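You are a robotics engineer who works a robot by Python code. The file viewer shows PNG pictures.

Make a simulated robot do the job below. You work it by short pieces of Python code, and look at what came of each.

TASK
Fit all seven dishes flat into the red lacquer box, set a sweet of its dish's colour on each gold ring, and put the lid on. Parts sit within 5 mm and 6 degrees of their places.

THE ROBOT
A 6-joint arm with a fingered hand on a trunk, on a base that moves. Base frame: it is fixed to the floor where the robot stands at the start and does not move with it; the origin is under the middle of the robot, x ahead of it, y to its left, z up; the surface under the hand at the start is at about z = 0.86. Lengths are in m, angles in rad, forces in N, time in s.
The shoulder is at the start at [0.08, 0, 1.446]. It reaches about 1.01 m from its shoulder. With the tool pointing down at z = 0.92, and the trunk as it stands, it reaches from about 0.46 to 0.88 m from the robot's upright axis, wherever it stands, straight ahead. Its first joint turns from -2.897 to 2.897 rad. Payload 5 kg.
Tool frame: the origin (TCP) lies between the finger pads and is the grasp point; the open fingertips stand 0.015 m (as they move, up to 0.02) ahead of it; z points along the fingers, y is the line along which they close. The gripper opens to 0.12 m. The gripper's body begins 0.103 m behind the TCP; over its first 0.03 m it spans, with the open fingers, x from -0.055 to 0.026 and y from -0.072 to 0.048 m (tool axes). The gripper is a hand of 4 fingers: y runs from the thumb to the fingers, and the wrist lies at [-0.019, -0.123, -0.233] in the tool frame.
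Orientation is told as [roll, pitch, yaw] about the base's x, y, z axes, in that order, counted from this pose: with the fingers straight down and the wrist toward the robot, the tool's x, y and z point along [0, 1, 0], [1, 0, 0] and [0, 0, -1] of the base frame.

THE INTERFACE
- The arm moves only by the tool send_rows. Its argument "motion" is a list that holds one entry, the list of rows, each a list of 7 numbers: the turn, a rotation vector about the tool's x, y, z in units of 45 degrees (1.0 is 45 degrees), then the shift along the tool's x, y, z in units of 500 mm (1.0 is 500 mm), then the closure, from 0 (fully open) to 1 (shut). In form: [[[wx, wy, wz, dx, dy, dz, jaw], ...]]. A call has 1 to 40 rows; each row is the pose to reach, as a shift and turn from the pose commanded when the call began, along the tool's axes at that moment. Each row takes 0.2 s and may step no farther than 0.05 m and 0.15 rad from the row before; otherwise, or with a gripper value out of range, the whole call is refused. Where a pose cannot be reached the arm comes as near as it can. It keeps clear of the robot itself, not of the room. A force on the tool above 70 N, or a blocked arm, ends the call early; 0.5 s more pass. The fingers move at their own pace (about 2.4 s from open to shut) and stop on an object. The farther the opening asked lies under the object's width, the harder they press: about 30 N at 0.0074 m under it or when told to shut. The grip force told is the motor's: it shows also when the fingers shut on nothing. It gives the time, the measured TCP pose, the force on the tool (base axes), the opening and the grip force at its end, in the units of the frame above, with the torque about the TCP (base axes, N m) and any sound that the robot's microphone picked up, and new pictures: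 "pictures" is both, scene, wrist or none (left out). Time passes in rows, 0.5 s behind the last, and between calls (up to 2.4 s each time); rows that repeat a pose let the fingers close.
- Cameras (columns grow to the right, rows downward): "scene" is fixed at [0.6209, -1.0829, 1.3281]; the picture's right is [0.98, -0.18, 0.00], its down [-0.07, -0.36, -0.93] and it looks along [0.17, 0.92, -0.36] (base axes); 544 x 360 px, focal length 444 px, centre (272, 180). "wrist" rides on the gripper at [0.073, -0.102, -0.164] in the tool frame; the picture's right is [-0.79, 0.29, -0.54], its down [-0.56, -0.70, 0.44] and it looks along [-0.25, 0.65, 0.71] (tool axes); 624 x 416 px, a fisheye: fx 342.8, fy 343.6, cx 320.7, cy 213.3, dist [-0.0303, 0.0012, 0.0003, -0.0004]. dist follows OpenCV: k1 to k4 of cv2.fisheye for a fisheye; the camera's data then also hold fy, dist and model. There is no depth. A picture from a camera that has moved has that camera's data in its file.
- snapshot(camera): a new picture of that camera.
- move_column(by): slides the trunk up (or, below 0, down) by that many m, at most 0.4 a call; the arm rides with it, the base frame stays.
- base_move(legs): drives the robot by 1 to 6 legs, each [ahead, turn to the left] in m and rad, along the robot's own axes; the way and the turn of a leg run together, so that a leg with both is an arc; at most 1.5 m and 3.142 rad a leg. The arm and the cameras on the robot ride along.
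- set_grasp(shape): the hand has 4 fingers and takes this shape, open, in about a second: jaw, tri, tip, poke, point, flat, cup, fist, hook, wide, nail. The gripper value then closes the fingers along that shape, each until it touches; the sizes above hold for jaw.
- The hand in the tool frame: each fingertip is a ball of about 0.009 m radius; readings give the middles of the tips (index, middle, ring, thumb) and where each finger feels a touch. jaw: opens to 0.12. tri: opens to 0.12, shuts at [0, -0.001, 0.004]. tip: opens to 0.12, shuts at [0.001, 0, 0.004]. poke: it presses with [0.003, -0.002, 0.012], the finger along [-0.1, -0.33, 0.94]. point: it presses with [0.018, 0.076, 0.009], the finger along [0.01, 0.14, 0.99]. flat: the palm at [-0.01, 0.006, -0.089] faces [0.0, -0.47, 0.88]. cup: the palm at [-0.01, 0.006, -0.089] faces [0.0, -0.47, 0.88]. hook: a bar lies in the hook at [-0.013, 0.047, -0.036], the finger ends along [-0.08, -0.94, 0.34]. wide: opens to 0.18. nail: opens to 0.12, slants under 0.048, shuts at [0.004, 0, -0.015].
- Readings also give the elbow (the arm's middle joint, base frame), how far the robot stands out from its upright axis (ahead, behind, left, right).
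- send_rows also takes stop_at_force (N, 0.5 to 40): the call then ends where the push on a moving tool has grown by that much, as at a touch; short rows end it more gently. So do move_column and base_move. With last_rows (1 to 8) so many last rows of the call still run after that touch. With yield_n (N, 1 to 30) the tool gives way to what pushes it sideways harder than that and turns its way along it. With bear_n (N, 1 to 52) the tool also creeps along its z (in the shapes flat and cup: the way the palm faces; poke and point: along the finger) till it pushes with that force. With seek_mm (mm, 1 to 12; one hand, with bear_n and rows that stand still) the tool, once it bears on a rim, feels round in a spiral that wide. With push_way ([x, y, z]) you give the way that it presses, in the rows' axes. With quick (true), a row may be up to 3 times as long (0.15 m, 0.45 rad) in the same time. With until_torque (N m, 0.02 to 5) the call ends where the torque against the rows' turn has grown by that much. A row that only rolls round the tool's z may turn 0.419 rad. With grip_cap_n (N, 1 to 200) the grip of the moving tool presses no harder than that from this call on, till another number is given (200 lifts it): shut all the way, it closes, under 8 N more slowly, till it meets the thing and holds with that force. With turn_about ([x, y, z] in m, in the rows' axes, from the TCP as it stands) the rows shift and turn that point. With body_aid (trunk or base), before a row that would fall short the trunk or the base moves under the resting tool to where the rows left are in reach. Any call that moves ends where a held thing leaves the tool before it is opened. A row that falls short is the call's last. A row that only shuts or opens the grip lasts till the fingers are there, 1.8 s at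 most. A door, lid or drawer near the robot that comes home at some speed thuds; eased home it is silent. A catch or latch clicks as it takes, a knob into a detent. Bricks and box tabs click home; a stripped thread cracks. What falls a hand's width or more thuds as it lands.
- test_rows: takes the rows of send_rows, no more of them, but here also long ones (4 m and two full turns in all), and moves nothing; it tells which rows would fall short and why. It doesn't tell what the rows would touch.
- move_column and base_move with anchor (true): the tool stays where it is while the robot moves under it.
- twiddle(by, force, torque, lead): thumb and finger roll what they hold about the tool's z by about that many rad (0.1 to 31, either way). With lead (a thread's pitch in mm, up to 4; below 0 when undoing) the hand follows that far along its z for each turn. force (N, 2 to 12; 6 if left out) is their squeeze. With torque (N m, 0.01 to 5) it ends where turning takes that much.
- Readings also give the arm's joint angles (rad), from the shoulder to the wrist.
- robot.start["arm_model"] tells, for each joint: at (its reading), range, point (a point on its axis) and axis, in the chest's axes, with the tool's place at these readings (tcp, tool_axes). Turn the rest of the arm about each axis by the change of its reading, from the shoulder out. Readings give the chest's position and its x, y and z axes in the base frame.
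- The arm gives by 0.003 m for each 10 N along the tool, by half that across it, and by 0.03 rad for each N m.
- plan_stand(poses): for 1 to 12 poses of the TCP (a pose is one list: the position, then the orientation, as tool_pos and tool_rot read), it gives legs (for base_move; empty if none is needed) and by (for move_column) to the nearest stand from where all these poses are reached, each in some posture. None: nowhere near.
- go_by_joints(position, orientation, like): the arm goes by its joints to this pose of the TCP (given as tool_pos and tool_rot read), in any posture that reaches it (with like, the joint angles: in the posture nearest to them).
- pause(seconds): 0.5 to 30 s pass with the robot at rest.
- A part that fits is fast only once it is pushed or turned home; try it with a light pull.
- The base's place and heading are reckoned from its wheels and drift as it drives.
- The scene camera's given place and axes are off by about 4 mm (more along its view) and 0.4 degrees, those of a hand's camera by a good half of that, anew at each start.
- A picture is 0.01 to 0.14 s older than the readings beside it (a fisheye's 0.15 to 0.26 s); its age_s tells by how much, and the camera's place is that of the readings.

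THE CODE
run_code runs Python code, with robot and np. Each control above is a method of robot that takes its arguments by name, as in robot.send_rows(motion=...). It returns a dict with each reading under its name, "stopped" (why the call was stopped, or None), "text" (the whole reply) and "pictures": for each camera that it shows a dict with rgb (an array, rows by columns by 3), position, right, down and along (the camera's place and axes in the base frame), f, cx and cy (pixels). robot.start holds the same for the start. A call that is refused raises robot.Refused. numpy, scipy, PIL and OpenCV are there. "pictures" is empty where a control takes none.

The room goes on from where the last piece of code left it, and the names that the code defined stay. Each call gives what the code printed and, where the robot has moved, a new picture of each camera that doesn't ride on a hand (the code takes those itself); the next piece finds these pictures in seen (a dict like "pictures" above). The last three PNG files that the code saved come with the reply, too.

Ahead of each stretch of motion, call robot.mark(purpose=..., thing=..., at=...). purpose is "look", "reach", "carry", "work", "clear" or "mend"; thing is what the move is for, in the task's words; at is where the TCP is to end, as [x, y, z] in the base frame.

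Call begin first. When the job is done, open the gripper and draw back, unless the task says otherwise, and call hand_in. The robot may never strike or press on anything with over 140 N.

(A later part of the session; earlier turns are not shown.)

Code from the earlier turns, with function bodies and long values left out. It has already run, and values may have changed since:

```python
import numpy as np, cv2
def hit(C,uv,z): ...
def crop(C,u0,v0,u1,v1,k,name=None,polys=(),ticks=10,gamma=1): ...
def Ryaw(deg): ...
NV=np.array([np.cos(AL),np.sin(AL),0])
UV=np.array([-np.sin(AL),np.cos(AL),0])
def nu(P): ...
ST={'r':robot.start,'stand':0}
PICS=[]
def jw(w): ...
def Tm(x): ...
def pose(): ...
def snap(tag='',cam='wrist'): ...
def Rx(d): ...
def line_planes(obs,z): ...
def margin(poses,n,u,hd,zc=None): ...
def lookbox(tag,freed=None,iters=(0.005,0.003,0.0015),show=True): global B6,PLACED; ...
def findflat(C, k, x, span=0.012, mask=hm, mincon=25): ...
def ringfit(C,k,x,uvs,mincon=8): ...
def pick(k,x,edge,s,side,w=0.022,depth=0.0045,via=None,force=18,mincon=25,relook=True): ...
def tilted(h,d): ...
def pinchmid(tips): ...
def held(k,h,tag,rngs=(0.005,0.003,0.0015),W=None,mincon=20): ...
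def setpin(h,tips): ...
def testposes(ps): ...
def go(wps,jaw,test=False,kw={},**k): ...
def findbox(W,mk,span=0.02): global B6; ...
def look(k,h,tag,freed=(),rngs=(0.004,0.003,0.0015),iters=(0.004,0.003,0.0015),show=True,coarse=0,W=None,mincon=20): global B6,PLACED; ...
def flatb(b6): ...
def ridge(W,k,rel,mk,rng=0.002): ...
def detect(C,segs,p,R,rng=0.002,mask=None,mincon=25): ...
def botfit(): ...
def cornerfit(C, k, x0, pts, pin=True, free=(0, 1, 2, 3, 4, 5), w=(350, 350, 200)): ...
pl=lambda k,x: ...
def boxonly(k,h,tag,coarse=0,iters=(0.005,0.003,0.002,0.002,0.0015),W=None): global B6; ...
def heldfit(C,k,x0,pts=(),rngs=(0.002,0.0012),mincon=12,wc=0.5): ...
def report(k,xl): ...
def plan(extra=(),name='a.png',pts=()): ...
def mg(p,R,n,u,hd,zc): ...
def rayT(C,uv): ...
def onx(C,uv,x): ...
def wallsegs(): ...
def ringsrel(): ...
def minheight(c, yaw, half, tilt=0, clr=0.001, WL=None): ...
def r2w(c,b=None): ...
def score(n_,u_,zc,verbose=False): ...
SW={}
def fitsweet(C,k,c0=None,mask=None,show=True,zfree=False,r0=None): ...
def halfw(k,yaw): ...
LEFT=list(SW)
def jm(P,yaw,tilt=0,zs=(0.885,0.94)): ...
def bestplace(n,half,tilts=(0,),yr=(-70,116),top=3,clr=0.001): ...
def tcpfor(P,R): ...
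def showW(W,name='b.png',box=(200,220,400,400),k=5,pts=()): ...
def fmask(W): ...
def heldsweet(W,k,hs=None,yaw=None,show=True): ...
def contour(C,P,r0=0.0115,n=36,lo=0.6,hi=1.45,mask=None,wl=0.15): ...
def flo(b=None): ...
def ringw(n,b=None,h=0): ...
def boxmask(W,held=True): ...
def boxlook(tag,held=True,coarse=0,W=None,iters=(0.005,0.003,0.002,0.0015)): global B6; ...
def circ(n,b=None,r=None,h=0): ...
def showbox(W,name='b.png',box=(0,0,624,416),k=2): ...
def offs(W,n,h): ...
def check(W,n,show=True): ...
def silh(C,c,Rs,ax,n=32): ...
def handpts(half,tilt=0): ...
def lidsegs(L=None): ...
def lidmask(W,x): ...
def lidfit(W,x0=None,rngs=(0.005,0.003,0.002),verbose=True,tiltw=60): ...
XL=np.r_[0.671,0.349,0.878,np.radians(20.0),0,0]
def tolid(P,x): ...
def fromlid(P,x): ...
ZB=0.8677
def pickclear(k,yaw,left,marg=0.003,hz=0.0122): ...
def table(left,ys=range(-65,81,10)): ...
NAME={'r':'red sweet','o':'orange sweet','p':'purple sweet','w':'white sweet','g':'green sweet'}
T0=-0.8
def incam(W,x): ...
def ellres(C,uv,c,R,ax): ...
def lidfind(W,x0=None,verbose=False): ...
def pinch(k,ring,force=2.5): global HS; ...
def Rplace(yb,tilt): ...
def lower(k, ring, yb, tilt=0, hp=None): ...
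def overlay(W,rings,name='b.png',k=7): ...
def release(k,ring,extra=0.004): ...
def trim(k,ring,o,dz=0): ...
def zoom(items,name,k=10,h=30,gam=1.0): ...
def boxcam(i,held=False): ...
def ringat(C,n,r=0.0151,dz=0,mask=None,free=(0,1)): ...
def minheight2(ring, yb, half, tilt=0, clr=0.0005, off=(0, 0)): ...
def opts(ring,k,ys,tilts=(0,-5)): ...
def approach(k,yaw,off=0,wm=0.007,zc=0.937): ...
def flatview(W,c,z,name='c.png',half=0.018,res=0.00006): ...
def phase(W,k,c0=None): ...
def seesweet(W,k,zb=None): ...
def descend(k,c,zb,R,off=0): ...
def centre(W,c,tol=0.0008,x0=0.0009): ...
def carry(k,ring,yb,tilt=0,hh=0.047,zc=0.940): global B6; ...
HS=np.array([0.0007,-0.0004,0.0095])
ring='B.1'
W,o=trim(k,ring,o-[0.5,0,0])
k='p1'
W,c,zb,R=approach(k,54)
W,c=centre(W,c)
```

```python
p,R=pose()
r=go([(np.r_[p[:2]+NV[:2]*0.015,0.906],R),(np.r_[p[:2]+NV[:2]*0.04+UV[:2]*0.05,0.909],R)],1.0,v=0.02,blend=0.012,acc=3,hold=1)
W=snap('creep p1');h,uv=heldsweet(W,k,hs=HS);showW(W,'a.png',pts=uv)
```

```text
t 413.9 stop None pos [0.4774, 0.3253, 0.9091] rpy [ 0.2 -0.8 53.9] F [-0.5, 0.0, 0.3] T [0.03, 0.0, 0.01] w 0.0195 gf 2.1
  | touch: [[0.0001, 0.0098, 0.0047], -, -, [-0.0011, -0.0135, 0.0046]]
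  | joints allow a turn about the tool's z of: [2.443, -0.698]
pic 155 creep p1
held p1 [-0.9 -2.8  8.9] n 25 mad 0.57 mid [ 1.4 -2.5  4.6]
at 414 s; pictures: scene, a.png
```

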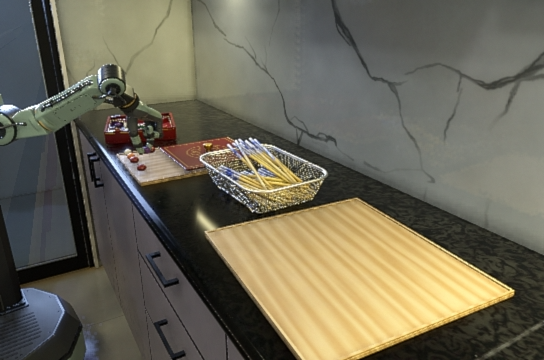

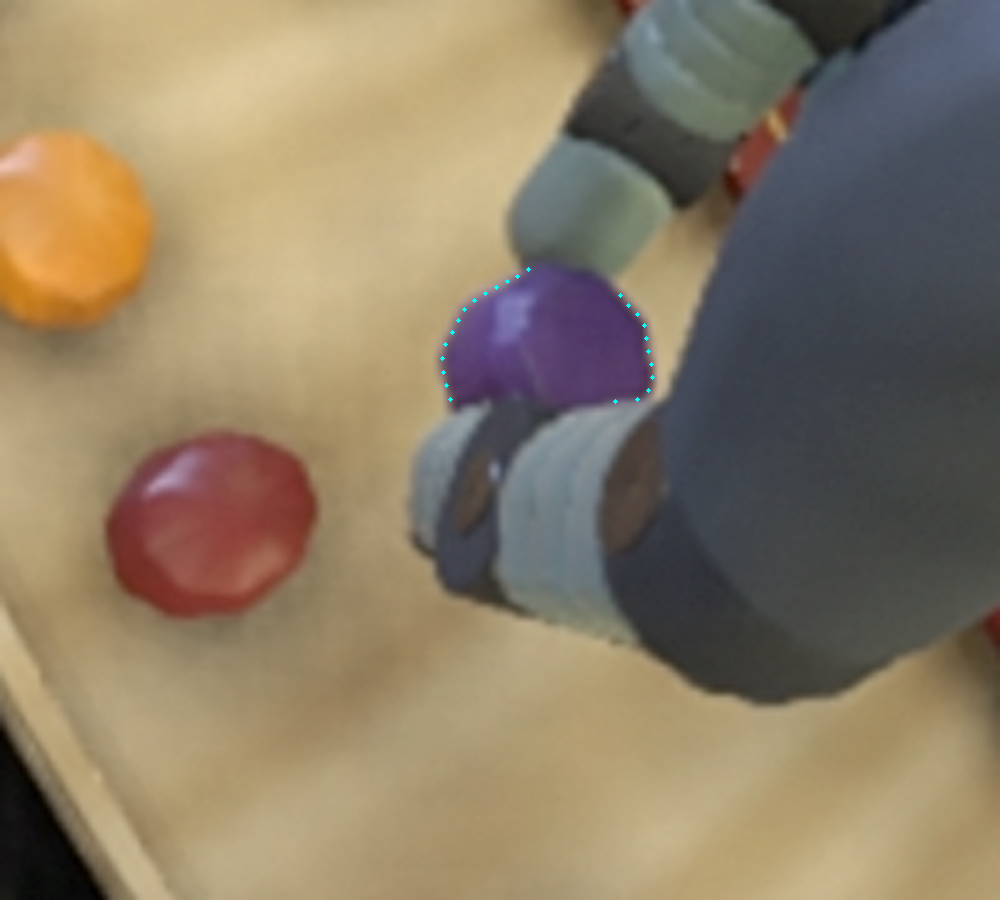

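```python
HS=np.array([-0.0006,-0.003,0.0078]);ring='P.1'
W=carry(k,ring,113.5,tilt=-1,zc=0.935);W,o=lower(k,ring,113.5,tilt=-1,hp=0.018)
```

```text
t 417.6 stop None pos [0.3369, 0.7046, 0.925] rpy [-1.000e-01 -2.000e+00  1.187e+02] F [0.6, -0.7, -0.5] T [0.02, -0.01, 0.0] w 0.0195 gf 2.4
  | mean force: [0.46, -0.18, -0.27]
  | touch: [[-0.0012, 0.0103, 0.0057], -, -, [-0.0018, -0.0134, 0.0045]]
  | joints allow a turn about the tool's z of: [2.793, -0.349]
pic 156 over P.1
box [0.428  0.7018 0.9049] [ 5.21 -0.    0.28]
t 419.7 stop None pos [0.3346, 0.7005, 0.8928] rpy [  0.3  -1.6 118.7] F [-0.2, 0.3, 0.3] T [-0.02, -0.01, 0.02] w 0.0191 gf 2.5
  | touch: [[-0.0003, 0.0098, 0.0051], -, -, [-0.0008, -0.0153, 0.003]]
  | joints allow a turn about the tool's z of: [2.967, -0.698]
pic 157 down P.1
box [0.4277 0.7023 0.9046] [5.41 0.24 0.35]
offset [-0.4 -1.  14.7] drop 5.9
at 420 s; pictures: scene, a.png, b.png
```

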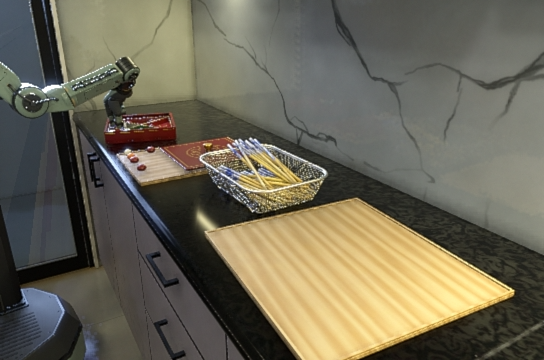

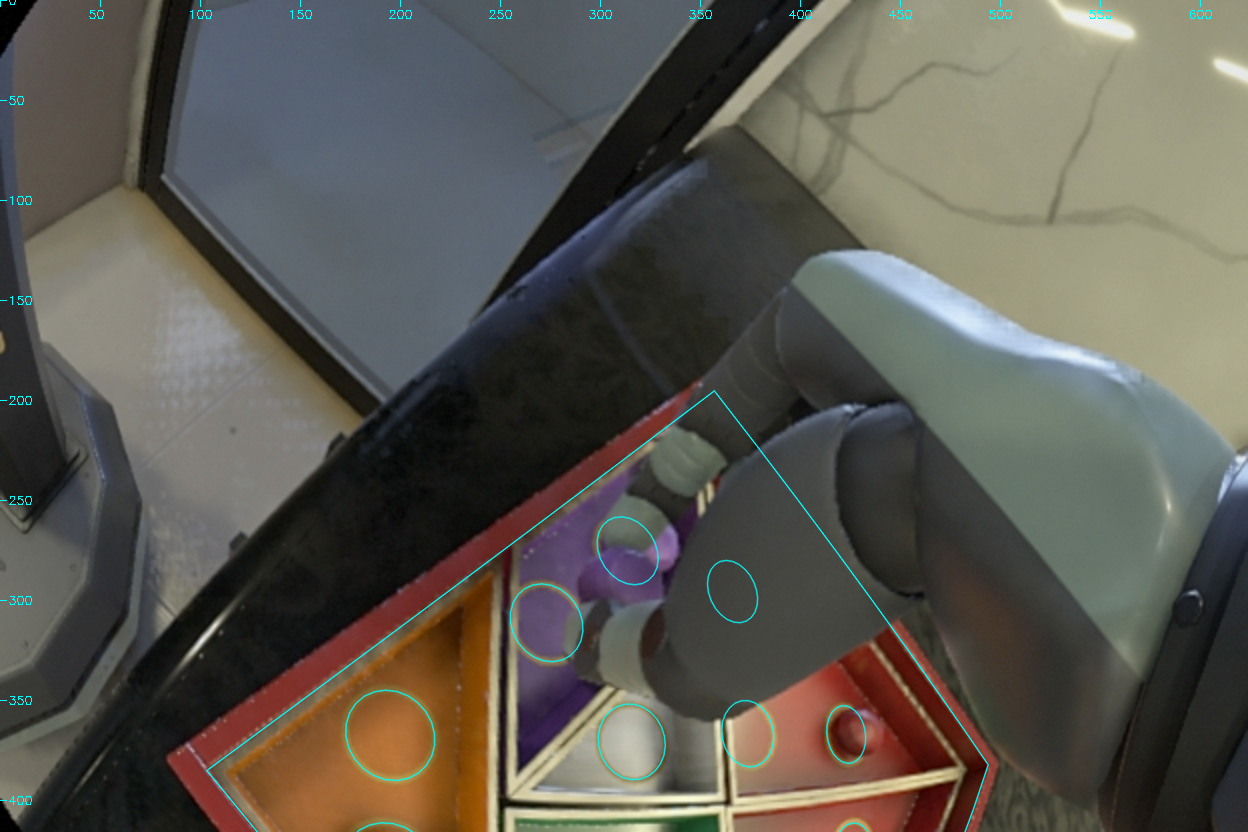

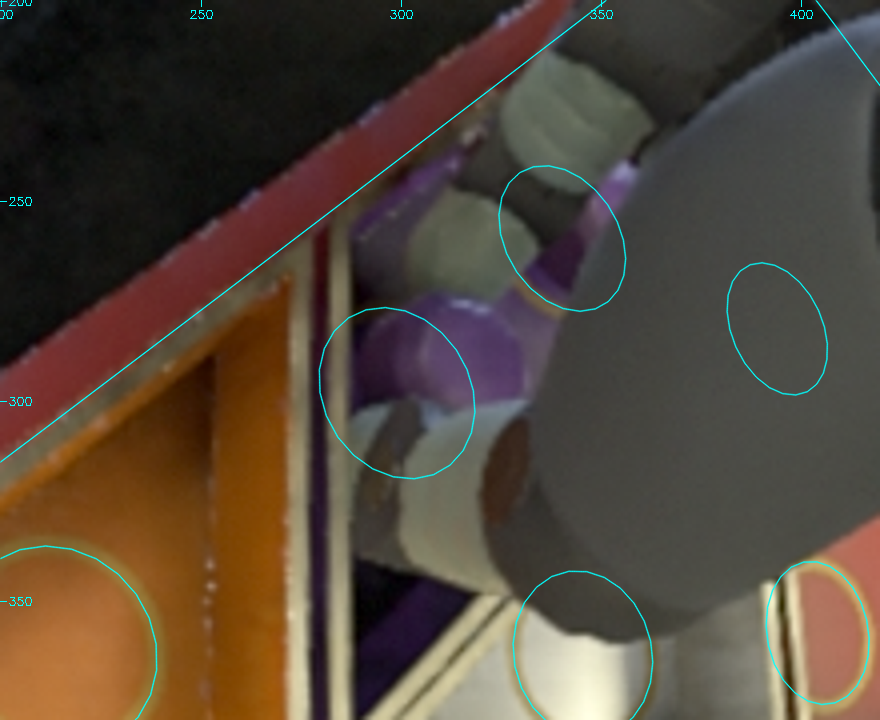

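```python
W=release(k,ring,extra=0.0035)
p,R=pose()
k='o1'
def approach(k,yaw,off=0,wm=0.007,zc=0.934):
    R=Ryaw(yaw)@Rx(T0);c=fromlid(SW[k]['l'],XL);wo=2*halfw(k,yaw)+wm;p,R0_=pose()
    robot.mark(purpose='reach',thing=NAME[k[0]],at=[float(c[0]),float(c[1]),0.8835])
    t=tcpfor(np.r_[c[:2],ZB+0.038],R)+R[:,1]*off
    w=[(np.r_[t[:2],zc],R),(t,R)]
    if p[2]<zc-0.012: w=[(np.r_[p[:2],zc+0.012],R0_)]+w
    r=go(w,jw(wo),v=0.04,wr=0.13,blend=0.022,acc=4,jaw0=ST['jaw'],jspan=(0.35,0.7),hold=2)
    if r['stopped']: raise RuntimeError(r['stopped'])
    W=snap('low '+k);c,uv,zb=seesweet(W,k);showW(W,'a.png',box=(180,200,400,400),k=4,pts=uv);return W,c,zb,R
W,c,zb,R=approach(k,62,off=0.001)
W,c=descend(k,c,zb,R,off=0.001)
W,c=centre(W,c)
```

```text
t 421.0 stop None pos [0.3347, 0.7008, 0.8929] rpy [  0.3  -1.6 118.7] F [0.5, 1.1, 0.5] T [-0.02, 0.01, 0.06] w 0.0293 gf 0.2
  | mean force: [0.12, 0.67, 0.21]
  | touch: [-, -, -, [0.0072, -0.032, -0.0022]]
  | joints allow a turn about the tool's z of: [2.967, -0.698]
tips [[0.0019, 0.0212, 0.0036], [-0.0106, -0.0045, -0.0602], [-0.0334, -0.008, -0.0703], [-0.0009, -0.0267, 0.0038]]
pic 158 released P.1
box [0.4272 0.7018 0.9048] [5.42 0.26 0.48]
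t 424.4 stop None pos [0.4271, 0.3484, 0.9087] rpy [ 0.  -0.9 62.1] F [-0.1, 0.3, 1.0] T [0.0, 0.0, -0.01] w 0.0326 gf 0.0
  | mean force: [-0.27, 0.1, -0.18]
  | joints allow a turn about the tool's z of: [2.269, -0.524]
pic 159 low o1
o1 lid n 0 board z 0.8677 at [0.4236 0.3477 0.8755] pred [0.4266 0.3464] n 26 in tool [ 3.  -2.8 33.5]
t 426.5 stop stopped in row 7: the force on the tool changed by as much as was asked; the commanded pose now lies on the row's line, as far along as the tool got pos [0.4266, 0.3498, 0.8827] rpy [ 0.1 -0.8 61.7] F [1.2, 0.5, 0.2] T [0.0, -0.03, 0.03] w 0.0326 gf 0.0
  | touch: [-, -, -, [0.0044, -0.0299, 0.0152]]
  | joints allow a turn about the tool's z of: [2.443, -0.524]
  | stopped in row 7: the force on the tool changed by as much as was asked; the commanded pose now lies on the row's line, as far along as the tool got
pic 160 down o1
o1 lid n 0 board z 0.8668 at [0.4236 0.348  0.8746] pred [0.4236 0.3477] n 27 in tool [ 1.4 -3.   8. ]
tcp over board 0.0158 [[0.0007, 0.0244, 0.0051], [-0.0001, -0.0262, 0.003]]
at 426 s; pictures: scene, c.png, a.png, b.png
```

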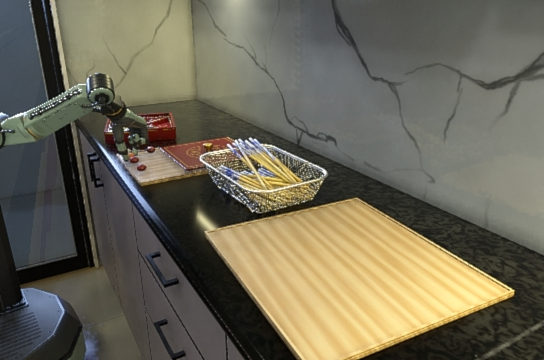

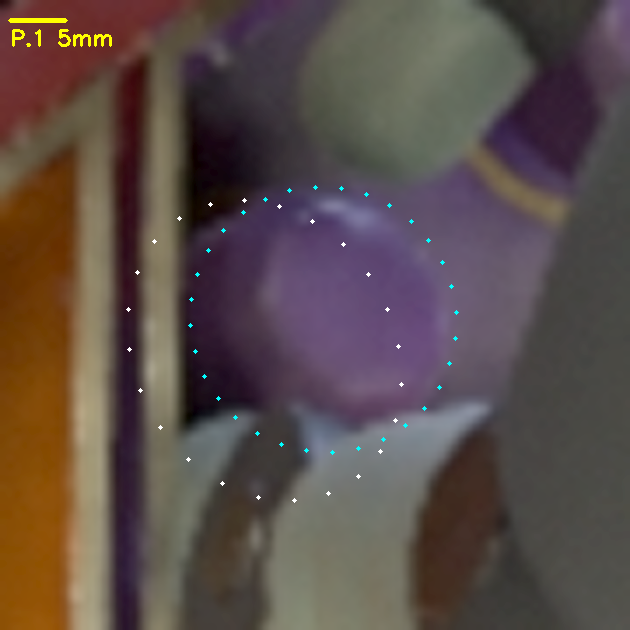

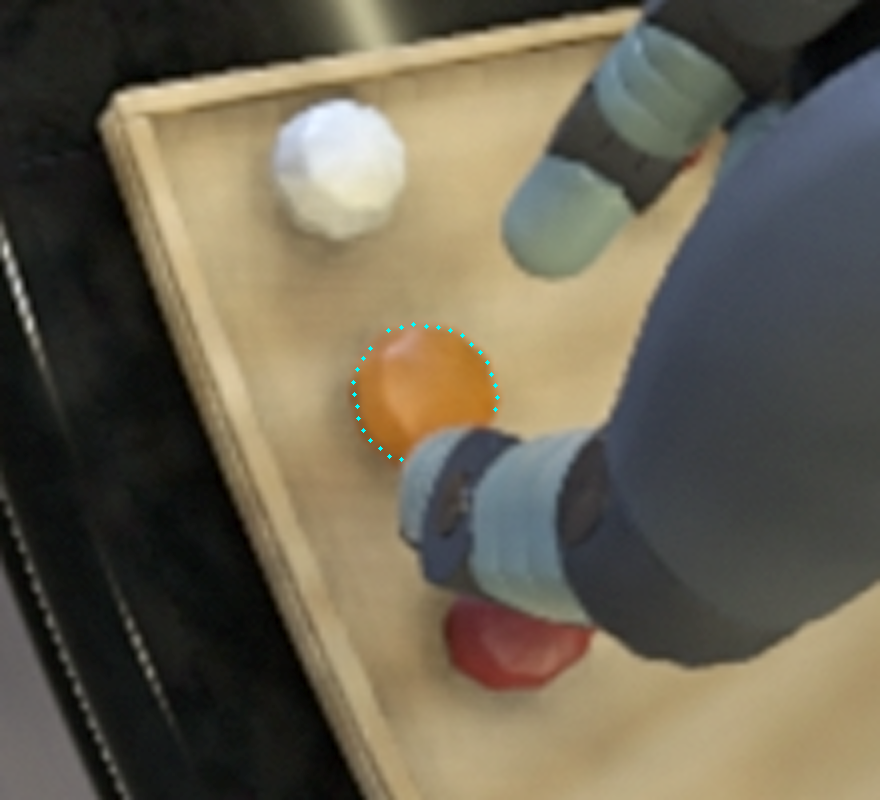

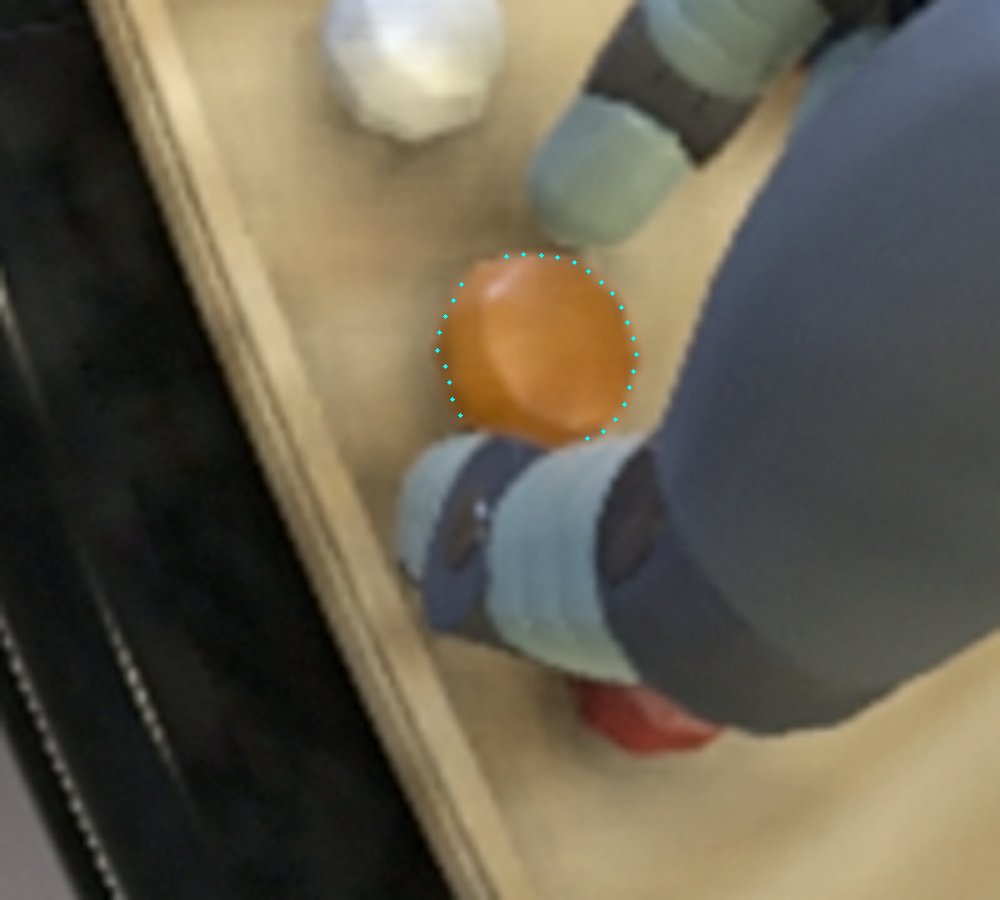

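```python
r=pinch('o1','M.0')
opts('M.0',k,np.arange(99,117,2.0),tilts=(0,-4))
```

```text
t 427.6 stop None pos [0.4267, 0.3498, 0.8826] rpy [ 0.1 -0.9 61.7] F [-0.7, -0.5, 1.1] T [0.0, 0.06, -0.02] w 0.0243 gf 2.8
  | mean force: [-0.06, -0.01, 0.95]
  | touch: [[0.001, 0.013, 0.0067], -, -, [0.0021, -0.0177, 0.0097]]
  | joints allow a turn about the tool's z of: [2.443, -0.524]
tips [[0.0014, 0.0205, 0.0056], [-0.0102, -0.0041, -0.0595], [-0.0318, -0.008, -0.0675], [0.0001, -0.021, 0.0028]]
t 428.7 stop None pos [0.4258, 0.3496, 0.8976] rpy [ 0.1 -0.9 61.7] F [0.6, 0.6, 0.2] T [0.0, 0.0, -0.03] w 0.0207 gf 2.1
  | touch: [[0.0007, 0.013, 0.0076], -, -, [0.0004, -0.0121, 0.0066]]
  | joints allow a turn about the tool's z of: [2.269, -0.524]
pic 161 lifted o1
held o1 [ 0.5 -0.2 10.9] n 27 mad 0.34 mid [0.7 0.3 4.6]
HS [ 1.1 -1.   9.4] [ 1.8 -1.9  7.9]
M.0 tilt 0 [(99.0, 21, 24, 0.11), (101.0, 20, 22, 0.09), (103.0, 19, 21, 0.08), (105.0, 16, 19, 0.07), (107.0, 12, 18, 0.05), (109.0, 16, 20, 0.04), (111.0, 21, 25, 0.02), (113.0, 25, 29, 0.01), (115.0, 27, 32, 0.0)]
M.0 tilt -4 [(99.0, 19, 21, 0.14), (101.0, 17, 20, 0.12), (103.0, 16, 18, 0.11), (105.0, 13, 17, 0.09), (107.0, 14, 17, 0.08), (109.0, 16, 18, 0.06), (111.0, 17, 21, 0.05), (113.0, 21, 24, 0.03), (115.0, 24, 29, 0.02)]
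at 429 s; pictures: scene, b.png
```

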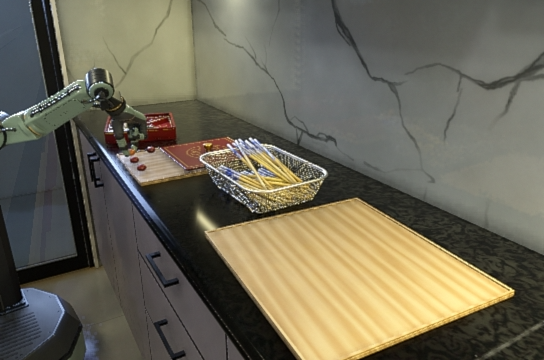

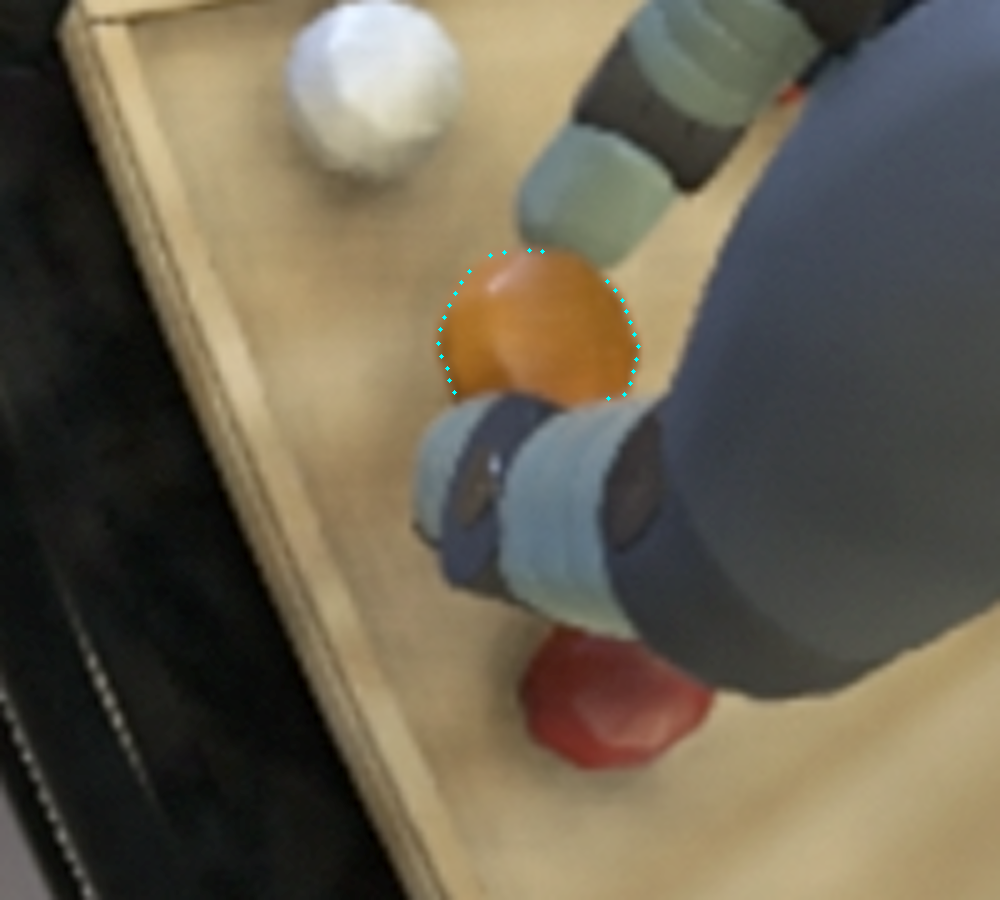

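```python
HS=np.array([0.0009,-0.0005,0.009]);ring='M.0'
W=carry(k,ring,105,tilt=-4,zc=0.934);W,o=lower(k,ring,105,tilt=-4,hp=0.018)
```

```text
t 432.1 stop None pos [0.3386, 0.632, 0.9266] rpy [  0.2  -4.8 110.2] F [0.3, 0.0, -0.7] T [0.02, 0.01, 0.02] w 0.0215 gf 2.4
  | mean force: [0.1, 0.32, -0.25]
  | touch: [[0.0006, 0.0117, 0.007], -, -, [-0.0004, -0.0133, 0.0076]]
  | joints allow a turn about the tool's z of: [2.618, -0.175]
pic 162 over M.0
box [0.4265 0.7    0.9053] [ 4.99 -0.61  0.05]
t 434.0 stop None pos [0.3373, 0.6252, 0.8946] rpy [  0.2  -4.8 110.2] F [-1.6, -0.3, 0.5] T [-0.01, 0.02, -0.01] w 0.0223 gf 2.5
  | touch: [[0.0006, 0.013, 0.0077], -, -, [0.0009, -0.012, 0.0072]]
  | joints allow a turn about the tool's z of: [2.793, -0.349]
pic 163 down M.0
box [0.4259 0.6992 0.9041] [ 4.74 -0.64  0.1 ]
offset [ 0.6 -0.6 14.7] drop 6.9
at 434 s; pictures: scene, a.png, b.png
```

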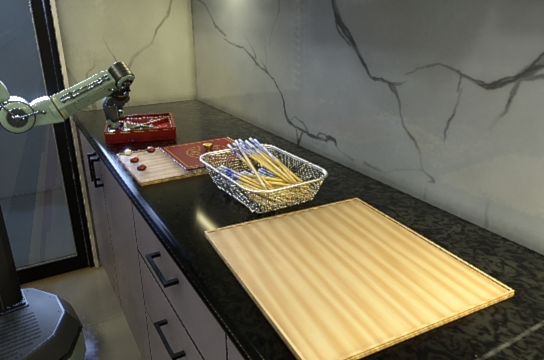

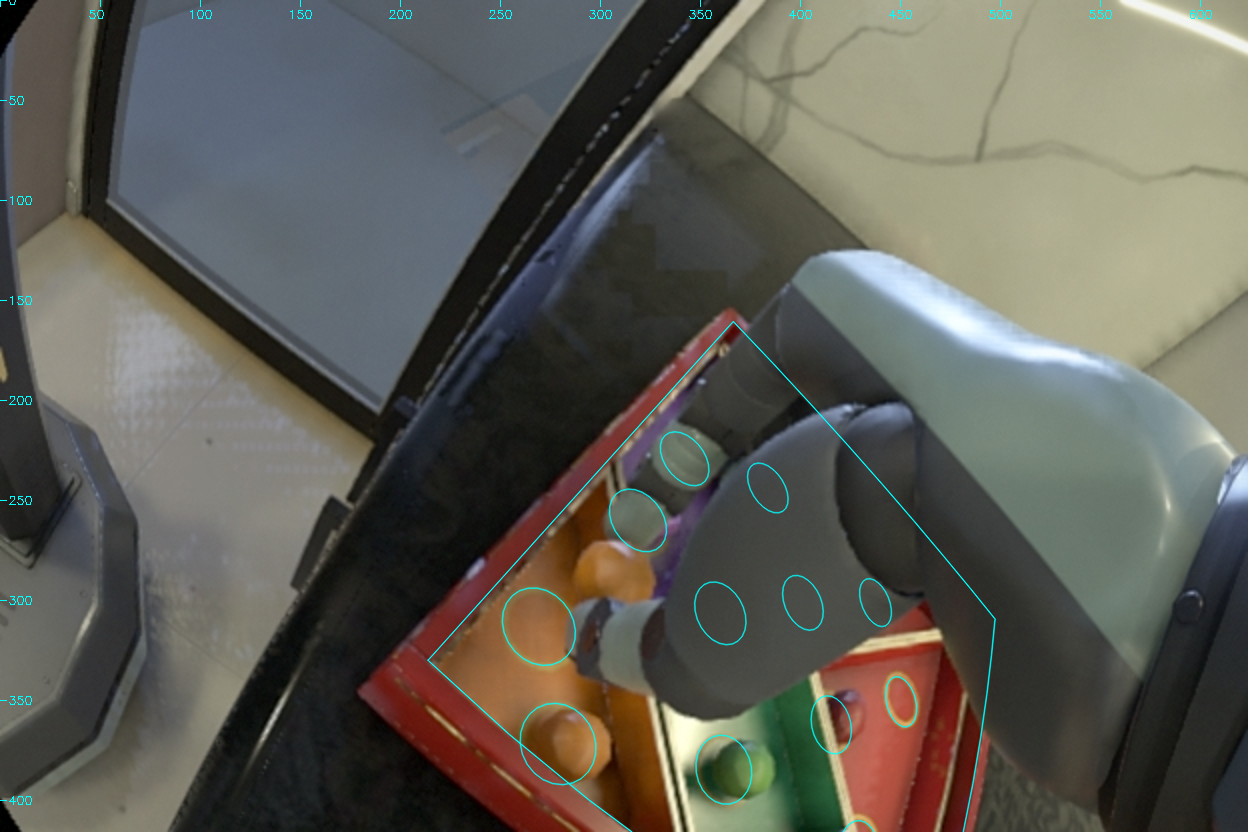

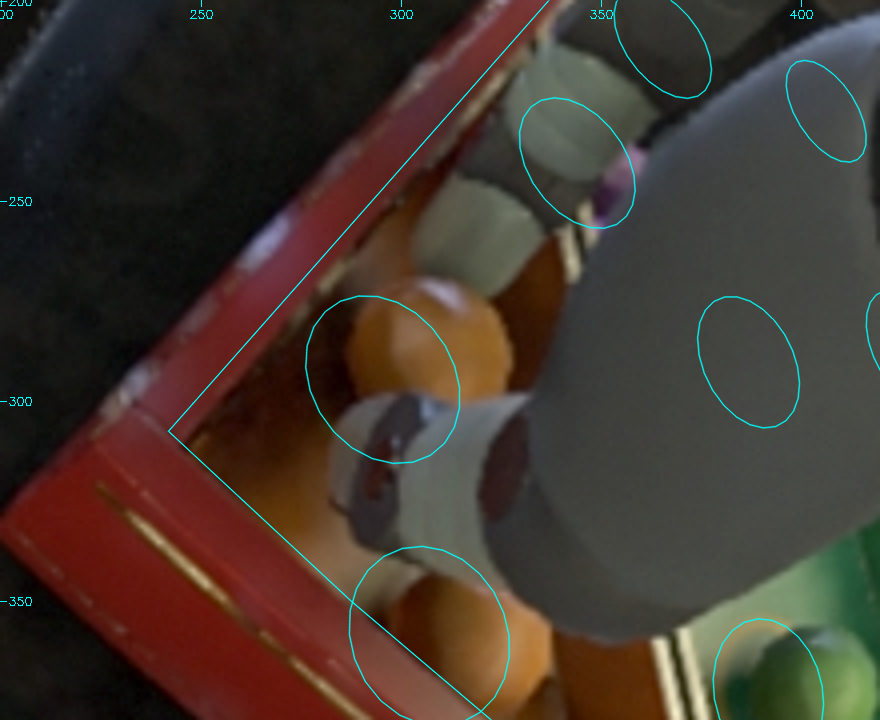

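```python
W=release(k,ring,extra=0.0035)
Wi=PICS[159];zb=0.8677
cw,uv=fitsweet(Wi,'w1',c0=hit(Wi,np.array([264.5,242.]),zb+0.0095),mask=fmask(Wi),show=False)
for nme,q in {'corner':(216.5,229),'left1':(238,297),'left2':(258,341),'near':(320,209.5)}.items():
    print(nme,np.round((nu(hit(Wi,np.array(q,float),zb+0.004))-nu(cw))*1e3,1))
crop(Wi,195,195,345,345,6,'a.png',ticks=10,gamma=0.9)
```

```text
t 435.4 stop None pos [0.3373, 0.6253, 0.8949] rpy [  0.2  -4.8 110.2] F [-0.2, 0.3, -0.4] T [0.03, -0.02, -0.01] w 0.0269 gf 0.0
  | mean force: [-0.12, 0.02, 0.02]
  | joints allow a turn about the tool's z of: [2.793, -0.349]
tips [[0.0011, 0.0228, 0.0054], [-0.0118, -0.005, -0.0556], [-0.0326, -0.0073, -0.0661], [0.0001, -0.0241, 0.003]]
pic 164 released M.0
box [0.4259 0.6999 0.906 ] [ 4.65 -0.32  0.38]
corner [-29.   17.   -5.5]
left1 [-31.  -31.   -5.5]
left2 [-29.5 -61.8  -5.5]
near [65.7 18.1 -5.5]
at 435 s; pictures: scene, c.png, a.png
```

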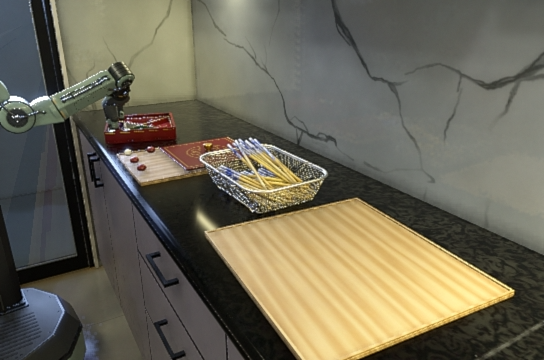

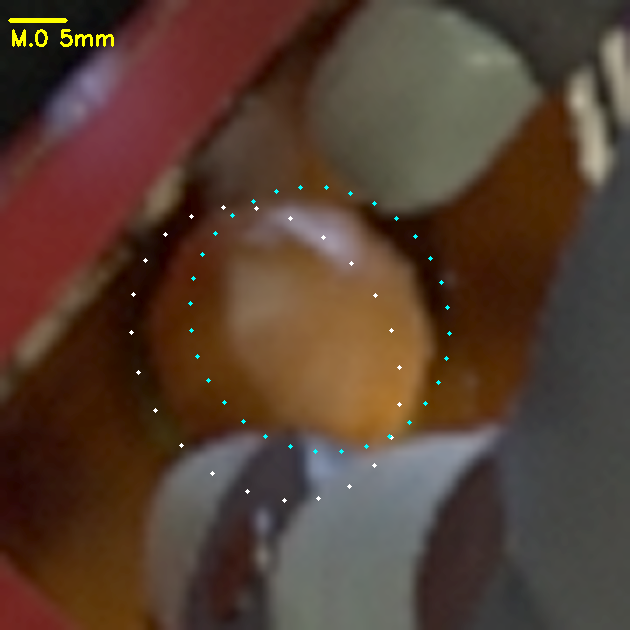

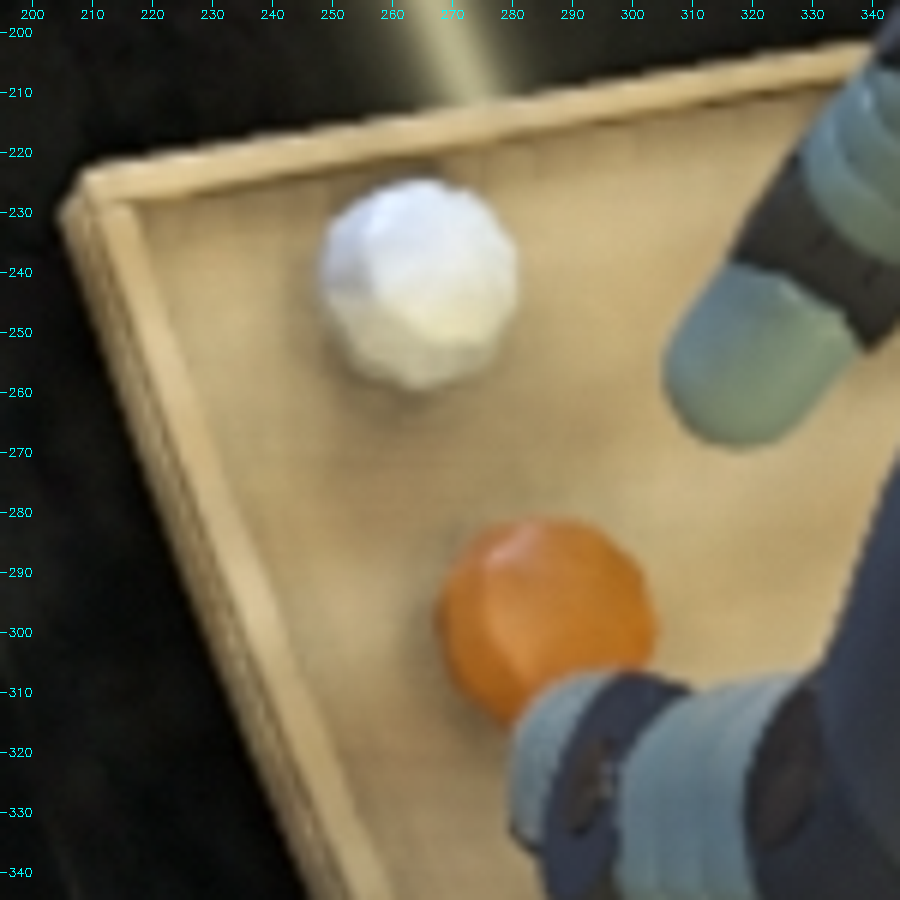

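```python
k='w1'
W,c,zb,R=approach(k,47,off=0.001,wm=0.0055)
W,c=descend(k,c,zb,R,off=0.001)
```

```text
t 438.7 stop None pos [0.4127, 0.3895, 0.9097] rpy [ 0.2 -0.9 47. ] F [-0.4, 0.8, 0.2] T [-0.02, 0.02, 0.03] w 0.027 gf 0.1
  | mean force: [-0.03, 0.24, -0.11]
  | joints allow a turn about the tool's z of: [1.92, -0.698]
pic 165 low w1
w1 lid n 0 board z 0.8677 at [0.4084 0.3888 0.8772] pred [0.411  0.3886] n 25 in tool [ 2.3 -4.1 32.4]
t 440.8 stop stopped in row 7: the force on the tool changed by as much as was asked; the commanded pose now lies on the row's line, as far along as the tool got pos [0.411, 0.3897, 0.8839] rpy [-0.1 -1.  46.8] F [1.4, 0.4, 1.9] T [-0.04, 0.01, 0.05] w 0.0258 gf 0.0
  | touch: [-, -, -, [0.0043, -0.029, 0.0143]]
  | joints allow a turn about the tool's z of: [2.094, -0.873]
  | stopped in row 7: the force on the tool changed by as much as was asked; the commanded pose now lies on the row's line, as far along as the tool got
pic 166 down w1
w1 lid n 0 board z 0.8680 at [0.4084 0.3889 0.8775] pred [0.4084 0.3888] n 28 in tool [ 1.9 -3.3  6.2]
tcp over board 0.0158 [[0.0011, 0.0228, 0.0054], [-0.0007, -0.0236, 0.0044]]
at 441 s; pictures: scene, a.png, b.png
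```

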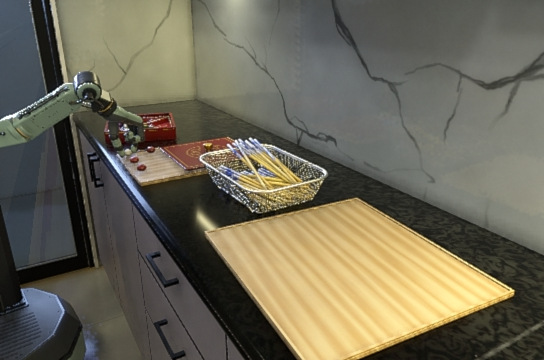

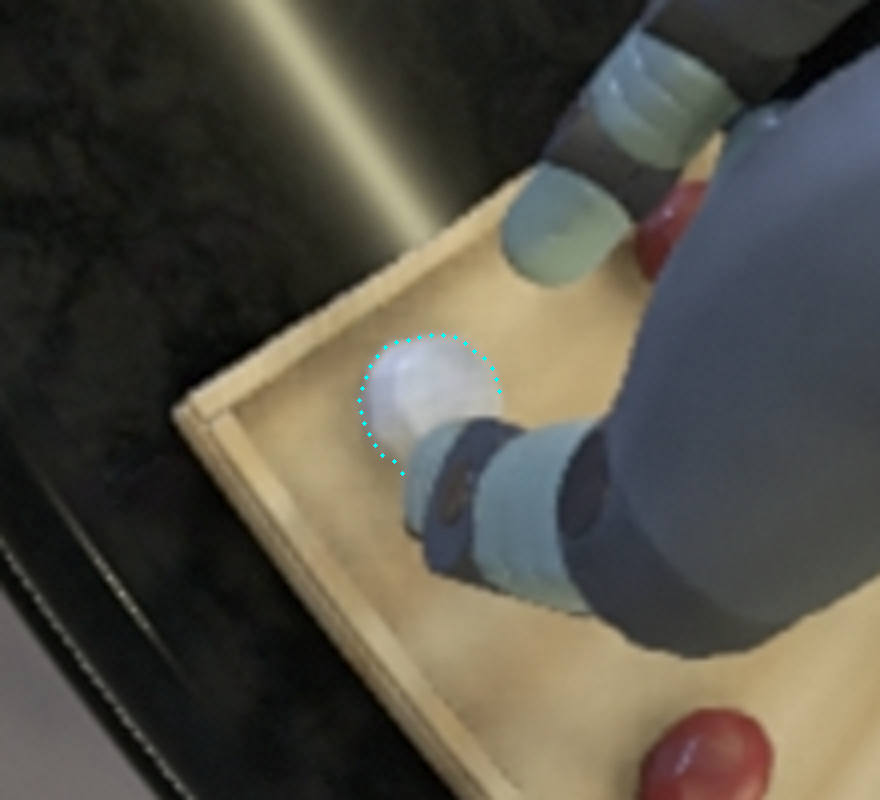

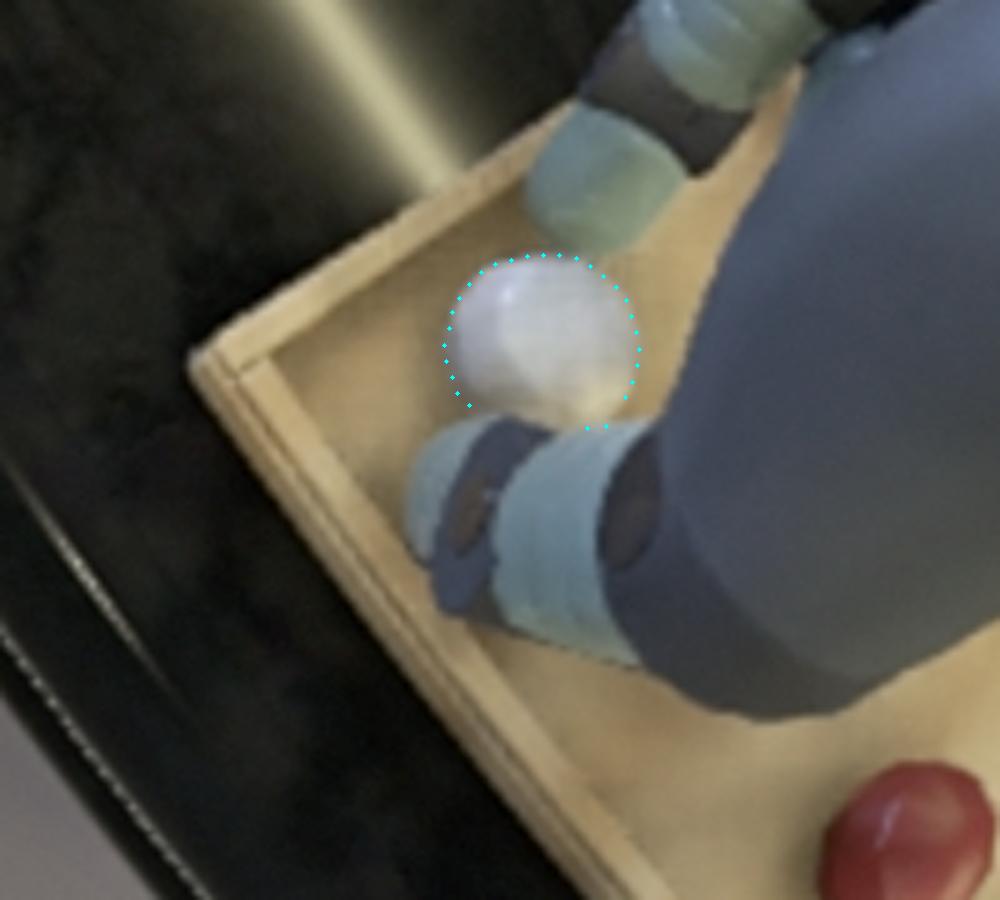

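```python
r=pinch('w1','S2.0')
opts('S2.0',k,np.arange(80,99,2.0),tilts=(0,-3))
```

```text
t 441.7 stop None pos [0.4107, 0.3896, 0.8838] rpy [-0.1 -1.  46.8] F [-0.6, -0.5, 2.3] T [0.0, 0.05, 0.04] w 0.018 gf 2.8
  | mean force: [-0.03, -0.17, 1.72]
  | touch: [[0.0003, 0.011, 0.0062], -, -, [0.0018, -0.0181, 0.01]]
  | joints allow a turn about the tool's z of: [2.094, -0.873]
tips [[0.0013, 0.0183, 0.0042], [-0.012, -0.0039, -0.0578], [-0.0324, -0.0081, -0.0686], [-0.0003, -0.0209, 0.0042]]
t 442.9 stop None pos [0.4128, 0.3882, 0.898] rpy [-0.1 -1.  46.8] F [-0.3, -0.5, 0.0] T [0.01, -0.02, -0.01] w 0.0169 gf 2.6
  | touch: [[-0.0003, 0.0109, 0.0071], -, -, [-0.001, -0.0132, 0.006]]
  | joints allow a turn about the tool's z of: [1.92, -0.873]
pic 167 lifted w1
held w1 [ 0.7 -1.4 10.1] n 27 mad 0.20 mid [ 0.5 -1.3  4.2]
HS [ 1.5 -2.5  8.1] [ 2.3 -3.6  6.2]
S2.0 tilt 0 [(80.0, 33, 34, 0.37), (82.0, 30, 34, 0.36), (84.0, 30, 34, 0.35), (86.0, 29, 34, 0.34), (88.0, 29, 34, 0.33), (90.0, 29, 34, 0.32), (92.0, 29, 34, 0.31), (94.0, 29, 34, 0.29), (96.0, 33, 34, 0.28), (98.0, 34, 34, 0.27)]
S2.0 tilt -3 [(80.0, 33, 33, 0.4), (82.0, 32, 33, 0.39), (84.0, 29, 33, 0.38), (86.0, 29, 33, 0.37), (88.0, 29, 35, 0.35), (90.0, 30, 35, 0.34), (92.0, 30, 35, 0.33), (94.0, 30, 35, 0.32), (96.0, 31, 35, 0.3), (98.0, 34, 35, 0.29)]
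at 443 s; pictures: scene, b.png
```

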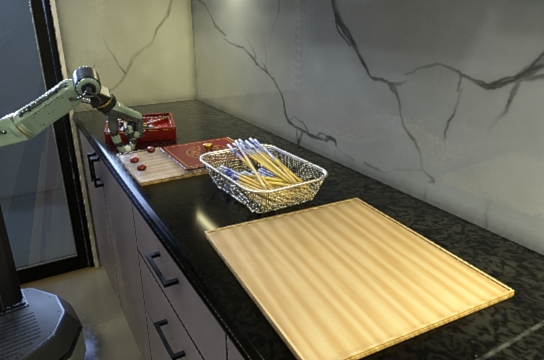

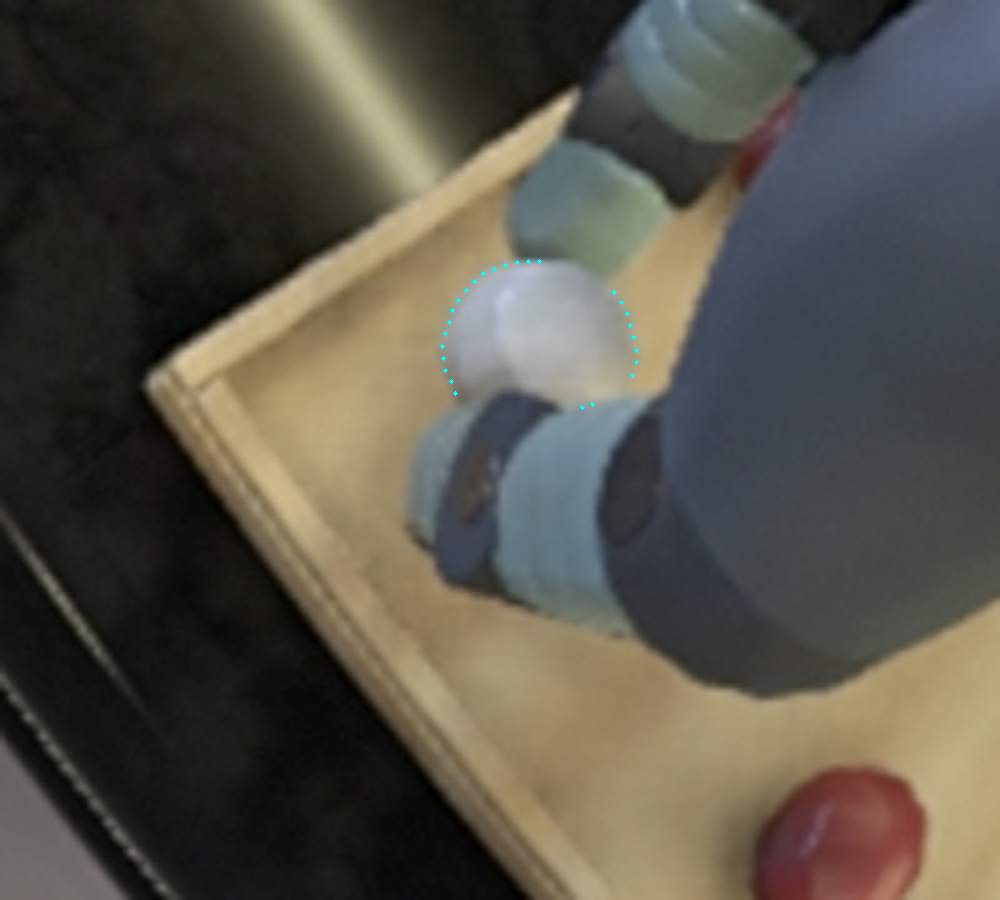

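```python
HS=np.array([0.0013,-0.0013,0.0075]);ring='S2.0'
W=carry(k,ring,88,hh=0.05,zc=0.936);overlay(W,['M.0','M.1','P.1'],'c.png');W,o=lower(k,ring,88,hp=0.0365)
```

```text
t 446.1 stop None pos [0.3945, 0.7037, 0.9275] rpy [ 0.3 -0.7 93. ] F [0.3, 0.2, 0.1] T [-0.02, 0.0, -0.01] w 0.0167 gf 2.5
  | mean force: [-0.02, -0.25, -0.23]
  | touch: [[0.0, 0.0114, 0.0069], -, -, [-0.0002, -0.0123, 0.005]]
  | joints allow a turn about the tool's z of: [2.618, -1.047]
pic 168 over S2.0
box [0.4283 0.7011 0.9031] [5.32 0.48 0.02]
t 447.6 stop None pos [0.3912, 0.7016, 0.908] rpy [-0.1 -0.9 93.5] F [-0.7, -0.4, 1.1] T [0.0, 0.02, -0.04] w 0.0164 gf 2.7
  | touch: [[-0.0004, 0.0108, 0.0063], -, -, [-0.0021, -0.0144, 0.0083]]
  | joints allow a turn about the tool's z of: [2.793, -1.047]
pic 169 down S2.0
box [0.4285 0.7021 0.9049] [5.11 0.04 0.15]
offset [-1.3 -0.8 30.8] drop 21.3
at 448 s; pictures: scene, a.png, c.png, b.png
```

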